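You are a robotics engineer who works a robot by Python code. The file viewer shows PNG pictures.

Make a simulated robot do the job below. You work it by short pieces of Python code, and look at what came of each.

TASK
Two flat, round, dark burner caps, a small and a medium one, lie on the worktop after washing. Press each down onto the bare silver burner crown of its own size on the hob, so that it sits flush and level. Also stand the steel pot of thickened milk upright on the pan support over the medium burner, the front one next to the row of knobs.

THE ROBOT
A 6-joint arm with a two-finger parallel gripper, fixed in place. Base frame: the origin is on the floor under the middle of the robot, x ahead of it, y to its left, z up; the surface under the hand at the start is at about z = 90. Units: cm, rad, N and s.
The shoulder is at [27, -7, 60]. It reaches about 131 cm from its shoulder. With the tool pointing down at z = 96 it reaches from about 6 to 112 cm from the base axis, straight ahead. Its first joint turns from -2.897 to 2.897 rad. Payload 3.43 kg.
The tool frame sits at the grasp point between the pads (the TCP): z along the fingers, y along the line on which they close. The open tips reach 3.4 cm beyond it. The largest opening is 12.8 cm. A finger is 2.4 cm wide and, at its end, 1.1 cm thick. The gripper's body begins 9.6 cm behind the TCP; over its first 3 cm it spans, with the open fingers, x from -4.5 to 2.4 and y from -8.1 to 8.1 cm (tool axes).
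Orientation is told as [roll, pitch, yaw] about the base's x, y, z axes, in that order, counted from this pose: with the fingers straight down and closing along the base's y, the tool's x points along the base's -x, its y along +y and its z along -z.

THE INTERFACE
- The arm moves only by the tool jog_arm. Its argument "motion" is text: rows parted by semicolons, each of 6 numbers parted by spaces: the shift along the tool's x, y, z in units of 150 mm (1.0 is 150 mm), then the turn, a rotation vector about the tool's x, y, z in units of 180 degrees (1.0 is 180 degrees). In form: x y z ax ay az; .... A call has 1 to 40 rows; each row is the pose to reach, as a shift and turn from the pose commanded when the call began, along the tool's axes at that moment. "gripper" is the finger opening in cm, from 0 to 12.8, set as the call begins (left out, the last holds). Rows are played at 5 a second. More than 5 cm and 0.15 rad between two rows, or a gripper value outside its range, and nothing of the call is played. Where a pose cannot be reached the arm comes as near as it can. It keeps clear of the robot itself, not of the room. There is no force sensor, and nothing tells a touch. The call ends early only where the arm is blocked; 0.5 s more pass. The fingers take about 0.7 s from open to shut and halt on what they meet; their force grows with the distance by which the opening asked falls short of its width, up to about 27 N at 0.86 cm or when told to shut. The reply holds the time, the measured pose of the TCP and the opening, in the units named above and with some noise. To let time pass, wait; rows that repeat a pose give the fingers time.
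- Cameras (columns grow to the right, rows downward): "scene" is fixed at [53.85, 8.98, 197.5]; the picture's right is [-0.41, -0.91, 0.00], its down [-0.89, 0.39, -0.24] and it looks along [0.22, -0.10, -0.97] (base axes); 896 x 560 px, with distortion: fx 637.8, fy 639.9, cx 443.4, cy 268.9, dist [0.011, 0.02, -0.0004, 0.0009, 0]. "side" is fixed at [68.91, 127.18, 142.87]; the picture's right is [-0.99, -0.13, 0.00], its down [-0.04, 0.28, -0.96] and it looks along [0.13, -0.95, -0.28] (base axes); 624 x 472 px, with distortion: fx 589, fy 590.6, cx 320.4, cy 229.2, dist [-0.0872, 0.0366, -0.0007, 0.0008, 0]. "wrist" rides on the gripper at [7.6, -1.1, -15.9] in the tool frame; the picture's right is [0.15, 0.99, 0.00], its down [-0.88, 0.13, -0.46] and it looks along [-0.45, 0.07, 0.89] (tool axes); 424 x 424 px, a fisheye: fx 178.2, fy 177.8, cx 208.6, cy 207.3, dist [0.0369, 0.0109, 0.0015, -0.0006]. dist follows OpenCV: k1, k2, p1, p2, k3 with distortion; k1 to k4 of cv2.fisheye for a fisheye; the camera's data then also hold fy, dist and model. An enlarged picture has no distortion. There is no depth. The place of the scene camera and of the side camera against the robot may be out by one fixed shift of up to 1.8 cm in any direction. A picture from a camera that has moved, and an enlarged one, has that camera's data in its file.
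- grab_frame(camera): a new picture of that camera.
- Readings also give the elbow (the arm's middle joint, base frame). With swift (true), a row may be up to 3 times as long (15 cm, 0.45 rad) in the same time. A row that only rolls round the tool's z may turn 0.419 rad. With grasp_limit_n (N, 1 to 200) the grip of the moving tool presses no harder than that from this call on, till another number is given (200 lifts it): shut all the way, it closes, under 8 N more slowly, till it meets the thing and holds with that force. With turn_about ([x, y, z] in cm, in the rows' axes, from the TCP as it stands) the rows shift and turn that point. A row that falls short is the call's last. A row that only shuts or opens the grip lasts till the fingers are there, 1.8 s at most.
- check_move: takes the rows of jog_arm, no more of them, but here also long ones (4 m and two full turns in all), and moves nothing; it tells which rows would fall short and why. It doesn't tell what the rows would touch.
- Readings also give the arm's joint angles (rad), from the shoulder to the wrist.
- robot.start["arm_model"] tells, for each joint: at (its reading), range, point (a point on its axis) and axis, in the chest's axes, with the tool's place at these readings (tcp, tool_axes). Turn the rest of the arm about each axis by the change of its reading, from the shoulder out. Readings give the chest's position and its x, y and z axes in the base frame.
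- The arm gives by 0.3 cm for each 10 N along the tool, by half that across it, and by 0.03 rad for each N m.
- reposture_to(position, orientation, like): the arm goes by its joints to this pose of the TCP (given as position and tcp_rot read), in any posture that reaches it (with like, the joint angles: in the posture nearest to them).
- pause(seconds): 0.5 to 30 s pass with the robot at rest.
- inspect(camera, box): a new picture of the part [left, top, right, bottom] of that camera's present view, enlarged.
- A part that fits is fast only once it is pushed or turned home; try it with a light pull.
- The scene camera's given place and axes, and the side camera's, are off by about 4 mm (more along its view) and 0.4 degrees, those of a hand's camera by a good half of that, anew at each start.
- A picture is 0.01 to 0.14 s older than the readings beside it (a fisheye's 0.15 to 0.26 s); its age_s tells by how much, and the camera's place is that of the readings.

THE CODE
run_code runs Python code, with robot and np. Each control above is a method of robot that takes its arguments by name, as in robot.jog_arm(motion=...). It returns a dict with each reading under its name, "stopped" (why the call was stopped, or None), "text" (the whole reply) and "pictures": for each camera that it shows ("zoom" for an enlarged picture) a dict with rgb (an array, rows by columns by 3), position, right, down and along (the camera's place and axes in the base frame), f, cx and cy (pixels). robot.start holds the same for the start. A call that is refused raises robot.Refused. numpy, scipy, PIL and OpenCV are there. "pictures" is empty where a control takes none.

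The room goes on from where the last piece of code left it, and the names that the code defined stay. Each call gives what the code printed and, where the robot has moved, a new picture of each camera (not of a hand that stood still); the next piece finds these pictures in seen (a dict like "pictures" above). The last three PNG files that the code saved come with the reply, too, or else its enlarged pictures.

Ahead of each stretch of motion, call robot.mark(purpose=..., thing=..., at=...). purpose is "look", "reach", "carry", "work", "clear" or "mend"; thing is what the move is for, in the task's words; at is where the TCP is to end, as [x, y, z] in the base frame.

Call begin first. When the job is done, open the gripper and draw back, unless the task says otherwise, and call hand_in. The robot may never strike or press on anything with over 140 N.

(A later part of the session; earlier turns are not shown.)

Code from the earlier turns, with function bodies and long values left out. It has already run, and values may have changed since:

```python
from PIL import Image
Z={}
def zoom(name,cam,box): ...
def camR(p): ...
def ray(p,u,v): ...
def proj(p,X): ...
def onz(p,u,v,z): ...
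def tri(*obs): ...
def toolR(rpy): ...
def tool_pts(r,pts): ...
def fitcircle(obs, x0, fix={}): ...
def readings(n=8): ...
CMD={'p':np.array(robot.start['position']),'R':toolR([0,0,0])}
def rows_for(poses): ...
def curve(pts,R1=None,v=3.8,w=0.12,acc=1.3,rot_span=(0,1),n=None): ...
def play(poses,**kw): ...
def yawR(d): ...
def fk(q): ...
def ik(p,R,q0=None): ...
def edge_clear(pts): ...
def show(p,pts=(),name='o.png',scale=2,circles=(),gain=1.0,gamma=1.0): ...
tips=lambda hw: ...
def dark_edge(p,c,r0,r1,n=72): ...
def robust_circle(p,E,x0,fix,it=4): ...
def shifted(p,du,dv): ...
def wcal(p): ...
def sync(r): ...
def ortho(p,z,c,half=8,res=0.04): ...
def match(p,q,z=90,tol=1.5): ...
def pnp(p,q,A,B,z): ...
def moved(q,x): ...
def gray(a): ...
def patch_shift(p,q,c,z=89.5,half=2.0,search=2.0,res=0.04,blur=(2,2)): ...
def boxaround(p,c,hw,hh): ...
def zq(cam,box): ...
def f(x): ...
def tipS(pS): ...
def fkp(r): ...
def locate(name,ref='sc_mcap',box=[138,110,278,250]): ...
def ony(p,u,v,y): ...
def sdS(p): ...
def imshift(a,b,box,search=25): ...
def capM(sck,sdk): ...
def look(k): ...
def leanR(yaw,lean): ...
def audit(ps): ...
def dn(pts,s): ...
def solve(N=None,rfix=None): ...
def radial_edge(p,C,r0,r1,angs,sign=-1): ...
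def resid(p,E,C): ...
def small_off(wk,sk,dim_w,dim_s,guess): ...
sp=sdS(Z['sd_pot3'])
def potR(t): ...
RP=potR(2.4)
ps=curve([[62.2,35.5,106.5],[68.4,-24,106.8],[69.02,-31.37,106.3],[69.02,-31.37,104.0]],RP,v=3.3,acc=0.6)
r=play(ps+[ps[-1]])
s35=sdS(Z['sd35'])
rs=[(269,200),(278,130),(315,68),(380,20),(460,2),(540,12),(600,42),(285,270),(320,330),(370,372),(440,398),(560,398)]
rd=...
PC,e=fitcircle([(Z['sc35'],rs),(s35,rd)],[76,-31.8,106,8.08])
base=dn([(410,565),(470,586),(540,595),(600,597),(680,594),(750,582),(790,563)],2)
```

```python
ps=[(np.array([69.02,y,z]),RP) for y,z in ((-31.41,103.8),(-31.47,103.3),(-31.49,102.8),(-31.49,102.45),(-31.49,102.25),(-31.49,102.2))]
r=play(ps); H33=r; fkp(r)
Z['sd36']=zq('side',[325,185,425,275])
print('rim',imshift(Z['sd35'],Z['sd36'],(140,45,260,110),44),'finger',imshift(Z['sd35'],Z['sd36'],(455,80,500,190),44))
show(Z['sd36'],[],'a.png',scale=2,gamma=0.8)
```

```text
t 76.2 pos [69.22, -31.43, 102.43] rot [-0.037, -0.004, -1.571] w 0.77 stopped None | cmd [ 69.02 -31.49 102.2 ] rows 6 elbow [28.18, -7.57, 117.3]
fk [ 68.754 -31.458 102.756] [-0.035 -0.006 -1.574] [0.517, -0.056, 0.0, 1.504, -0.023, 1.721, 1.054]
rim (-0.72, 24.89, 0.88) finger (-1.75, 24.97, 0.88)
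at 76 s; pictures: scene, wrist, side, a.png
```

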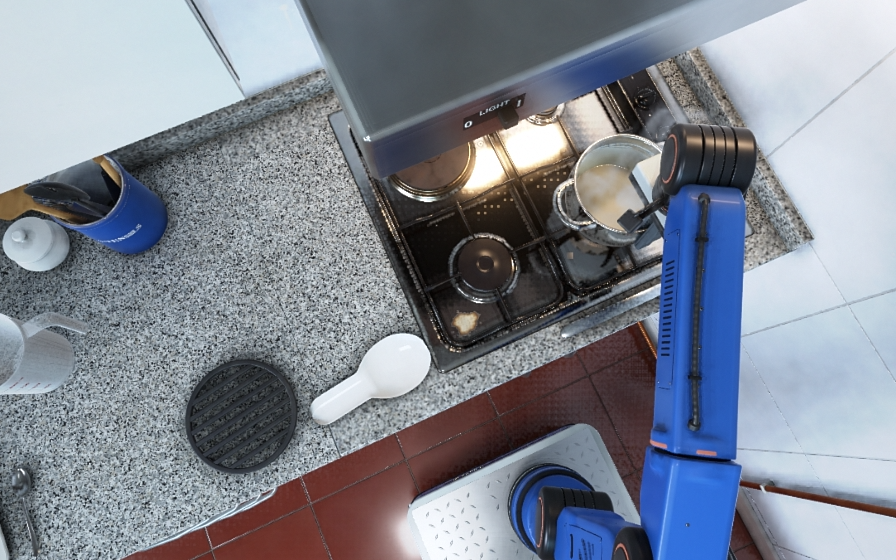

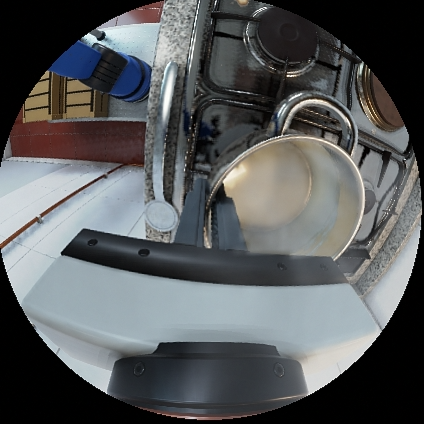

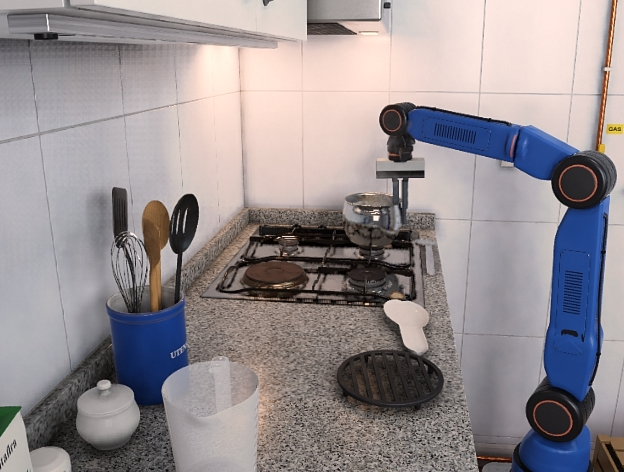

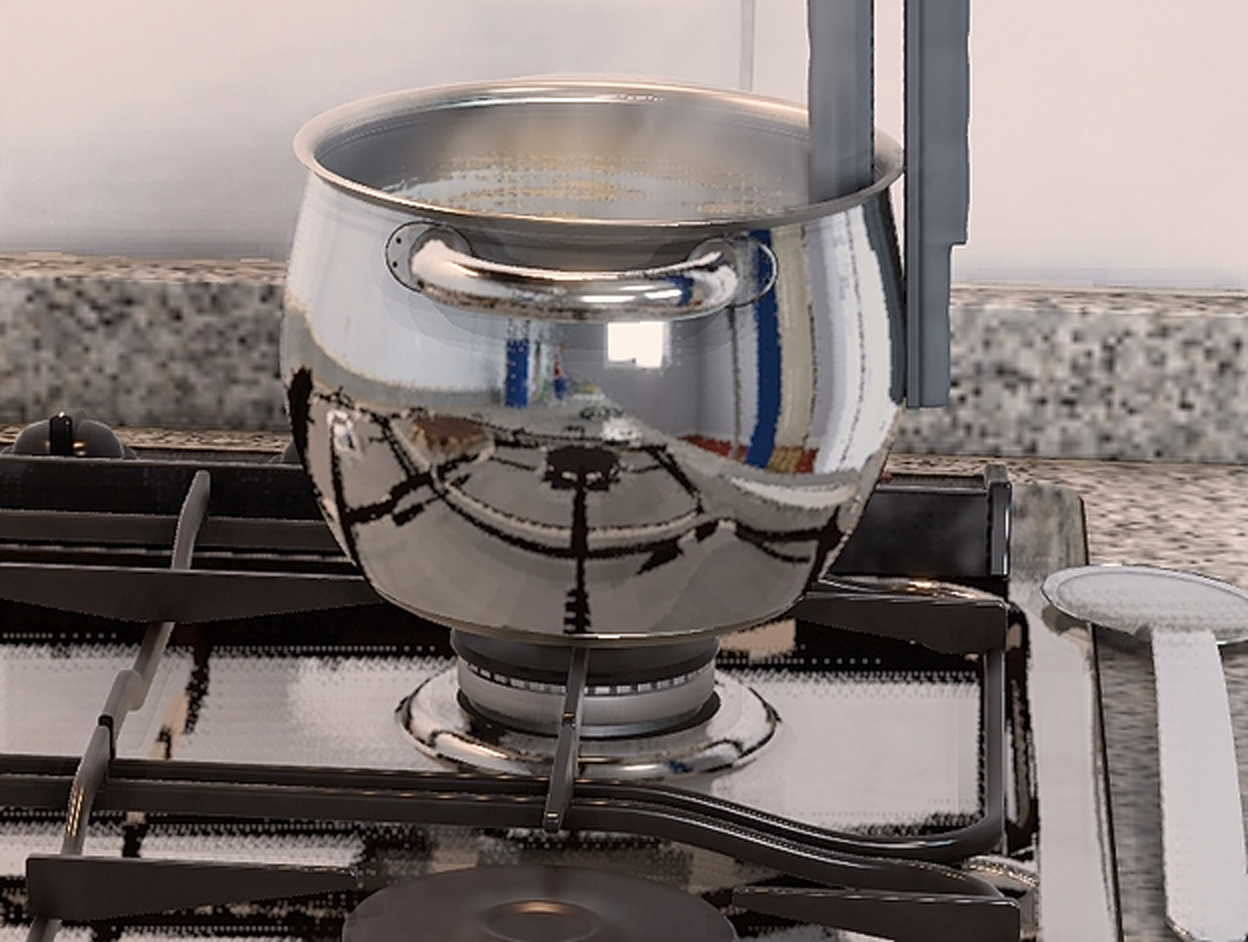

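```python
robot.mark(purpose='clear',thing='steel pot of thickened milk',at=[58,-27,113])
r=play([(CMD['p'],CMD['R'])]*2,gripper=4.0); fkp(r)
Z['sd37']=zq('side',[325,185,425,275])
print('rim',imshift(Z['sd36'],Z['sd37'],(140,65,260,130),20))
show(Z['sd37'],[],'a.png',scale=2,gamma=0.8)
```

```text
t 77.2 pos [69.14, -31.41, 101.92] rot [-0.042, 0.008, -1.572] w 3.96 stopped None | cmd [ 69.02 -31.49 102.2 ] rows 2 elbow [28.2, -8.1, 117.33]
fk [ 68.898 -31.338 102.229] [-0.04   0.007 -1.572] [0.518, -0.052, 0.0, 1.511, -0.014, 1.721, 1.052]
rim (-2.28, 1.04, 0.92)
at 77 s; pictures: scene, wrist, side, a.png
```

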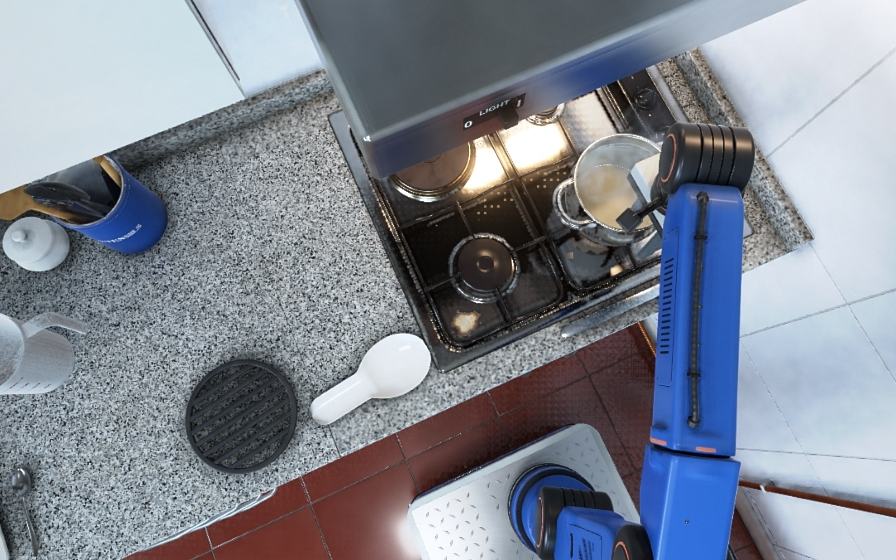

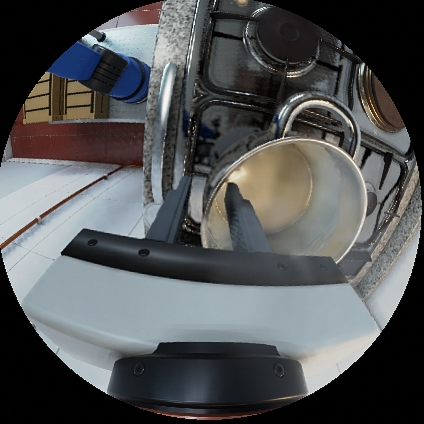

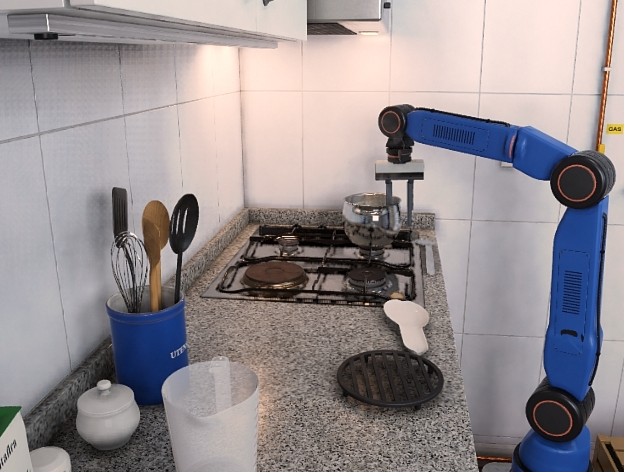

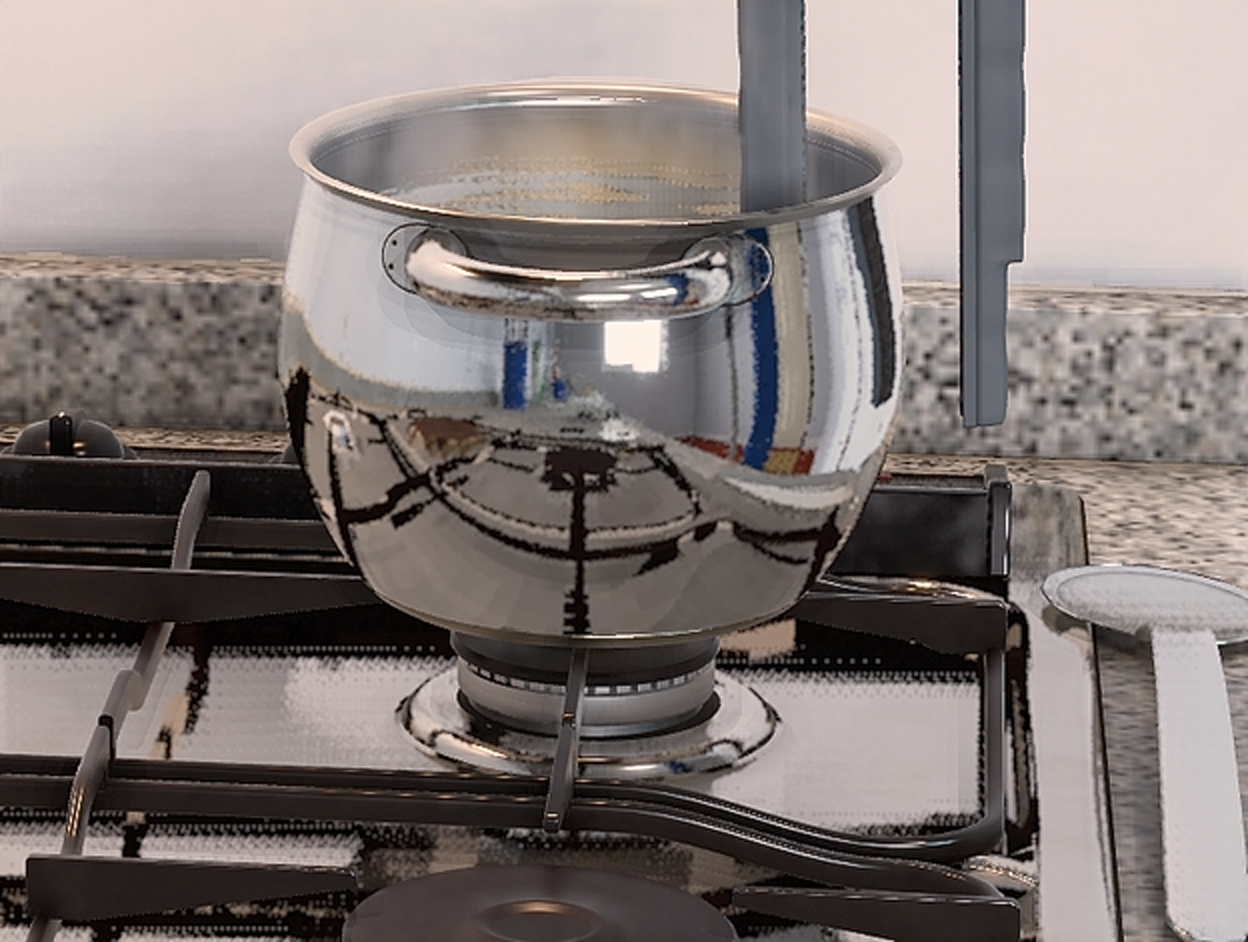

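```python
ps=curve([[69.05,-31.49,110],[69.05,-31.49,112.3],[56,-24,112.8]],RP,acc=1.1)
print(np.array([p for p,R in ps])); print(robot.check_move(motion=rows_for(ps))['text'])
robot.mark(purpose='clear',thing='steel pot of thickened milk',at=[56,-24,112.8])
r=play(ps); fkp(r)
Z['sdF']=zq('side',[250,185,420,305]); Z['scF']=zq('scene',[500,60,740,270]); Z['sdF2']=zq('side',[350,226,396,260]); Z['sdF3']=zq('side',[270,228,310,258])
show(Z['sdF'],[],'a.png',scale=2,gamma=0.85); show(Z['scF'],[],'b.png',scale=1)
Image.fromarray(np.hstack([Z['sdF2']['rgb'],Z['sdF3']['rgb']])).save('c.png')
print('small cap',imshift(Z['sd30'],Z['sdF3'],(150,180,450,290),8),'medium cap',imshift(Z['sd_mfin'],Z['sdF2'],(130,305,460,350),8))
```

```text
[[ 69.022 -31.49  102.732]
 [ 69.028 -31.49  104.328]
 [ 69.038 -31.49  106.989]
 [ 69.049 -31.49  110.587]
 [ 66.492 -30.022 112.041]
 [ 63.265 -28.17  112.393]
 [ 60.15  -26.382 112.606]
 [ 57.845 -25.059 112.723]
 [ 56.461 -24.265 112.782]
 [ 56.    -24.    112.8  ]]
every row is in reach
t 80.2 pos [56.12, -23.92, 112.64] rot [-0.042, 0.008, -1.572] w 3.96 stopped None | cmd [ 56.  -24.  112.8] rows 10 elbow [18.77, -2.46, 116.65]
fk [ 55.898 -23.861 112.826] [-0.042  0.009 -1.574] [0.517, -0.246, 0.0, 1.459, -0.014, 1.969, 1.051]
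small cap (0.03, 0.05, 0.98) medium cap (0.14, -0.39, 0.77)
at 80 s; pictures: scene, wrist, side, a.png, b.png, c.png
```

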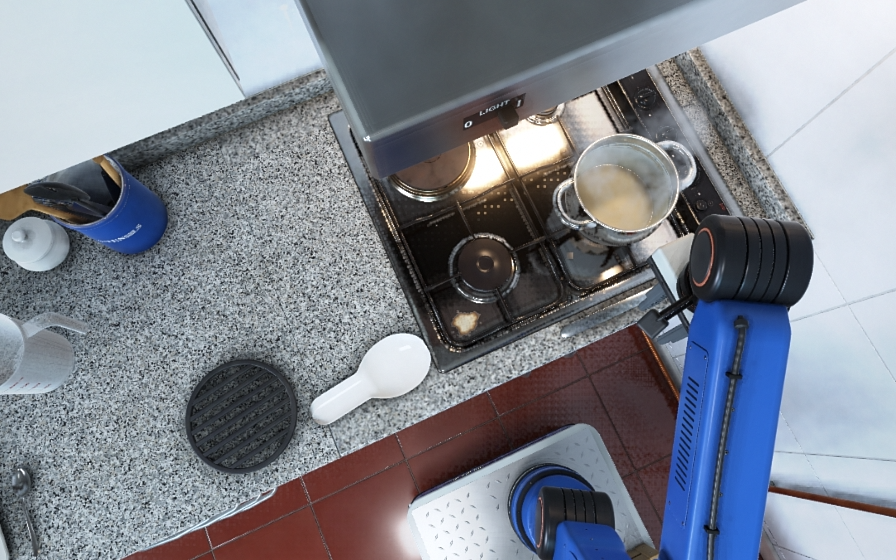

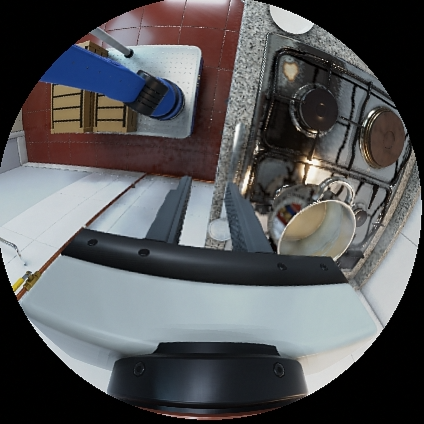

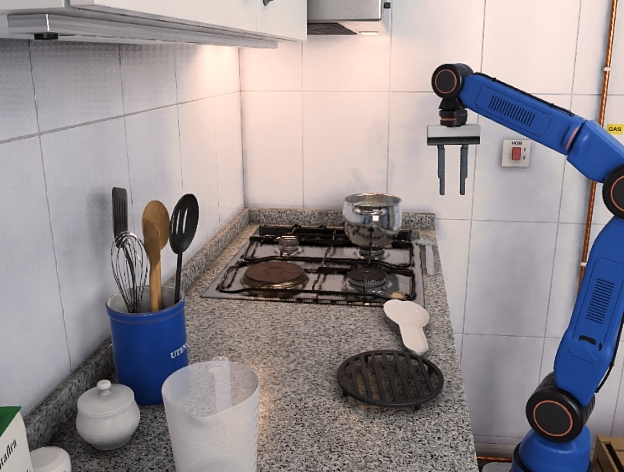

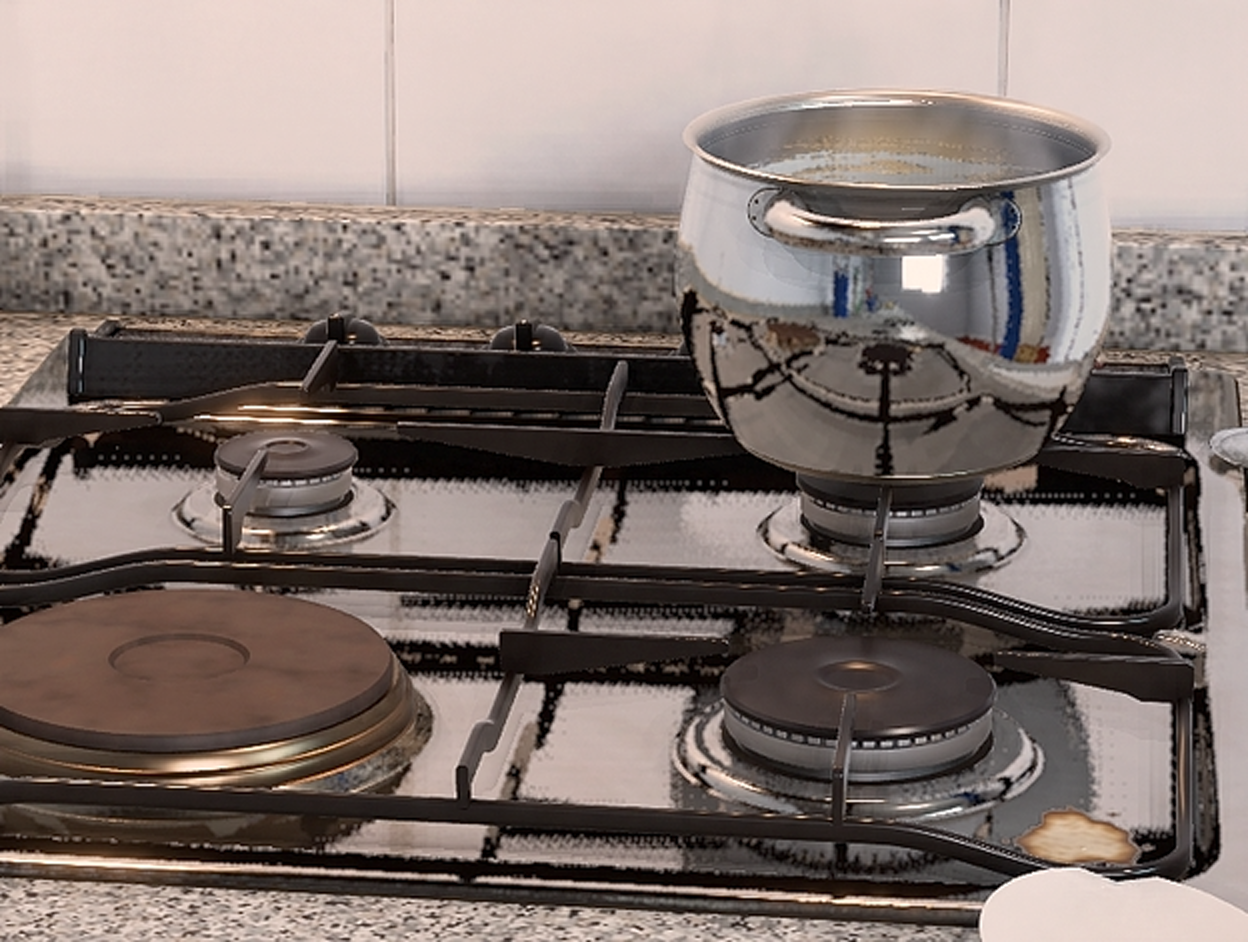

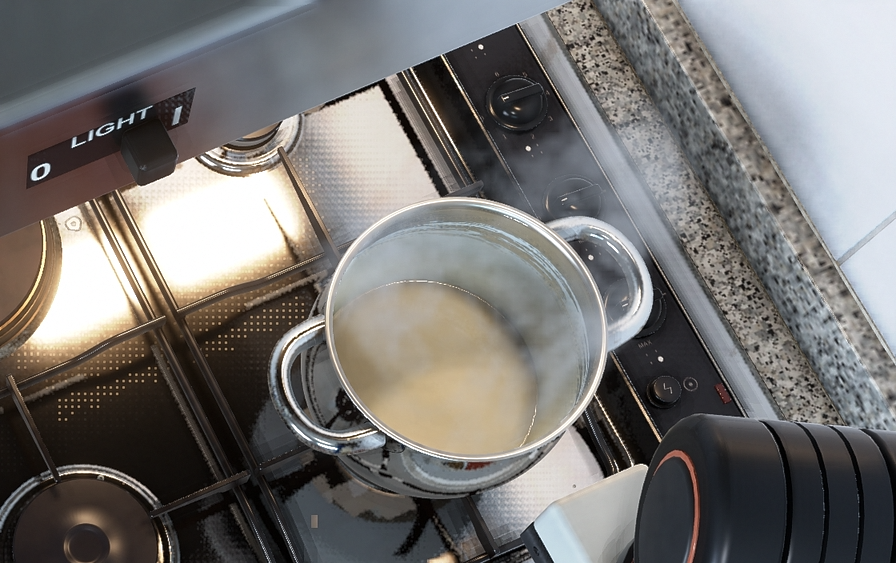

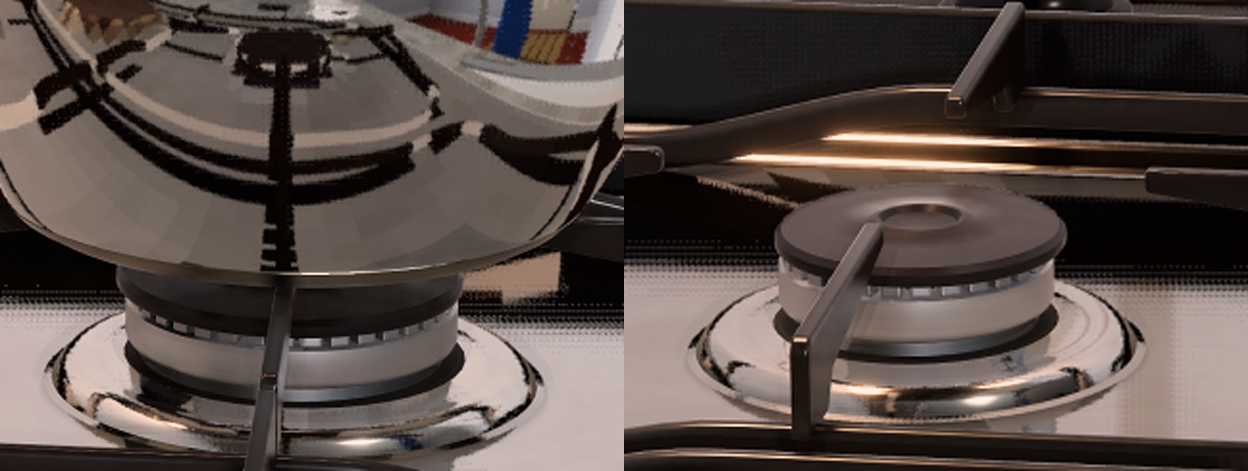

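Request:
hand_in()

```text
Handed in.
```

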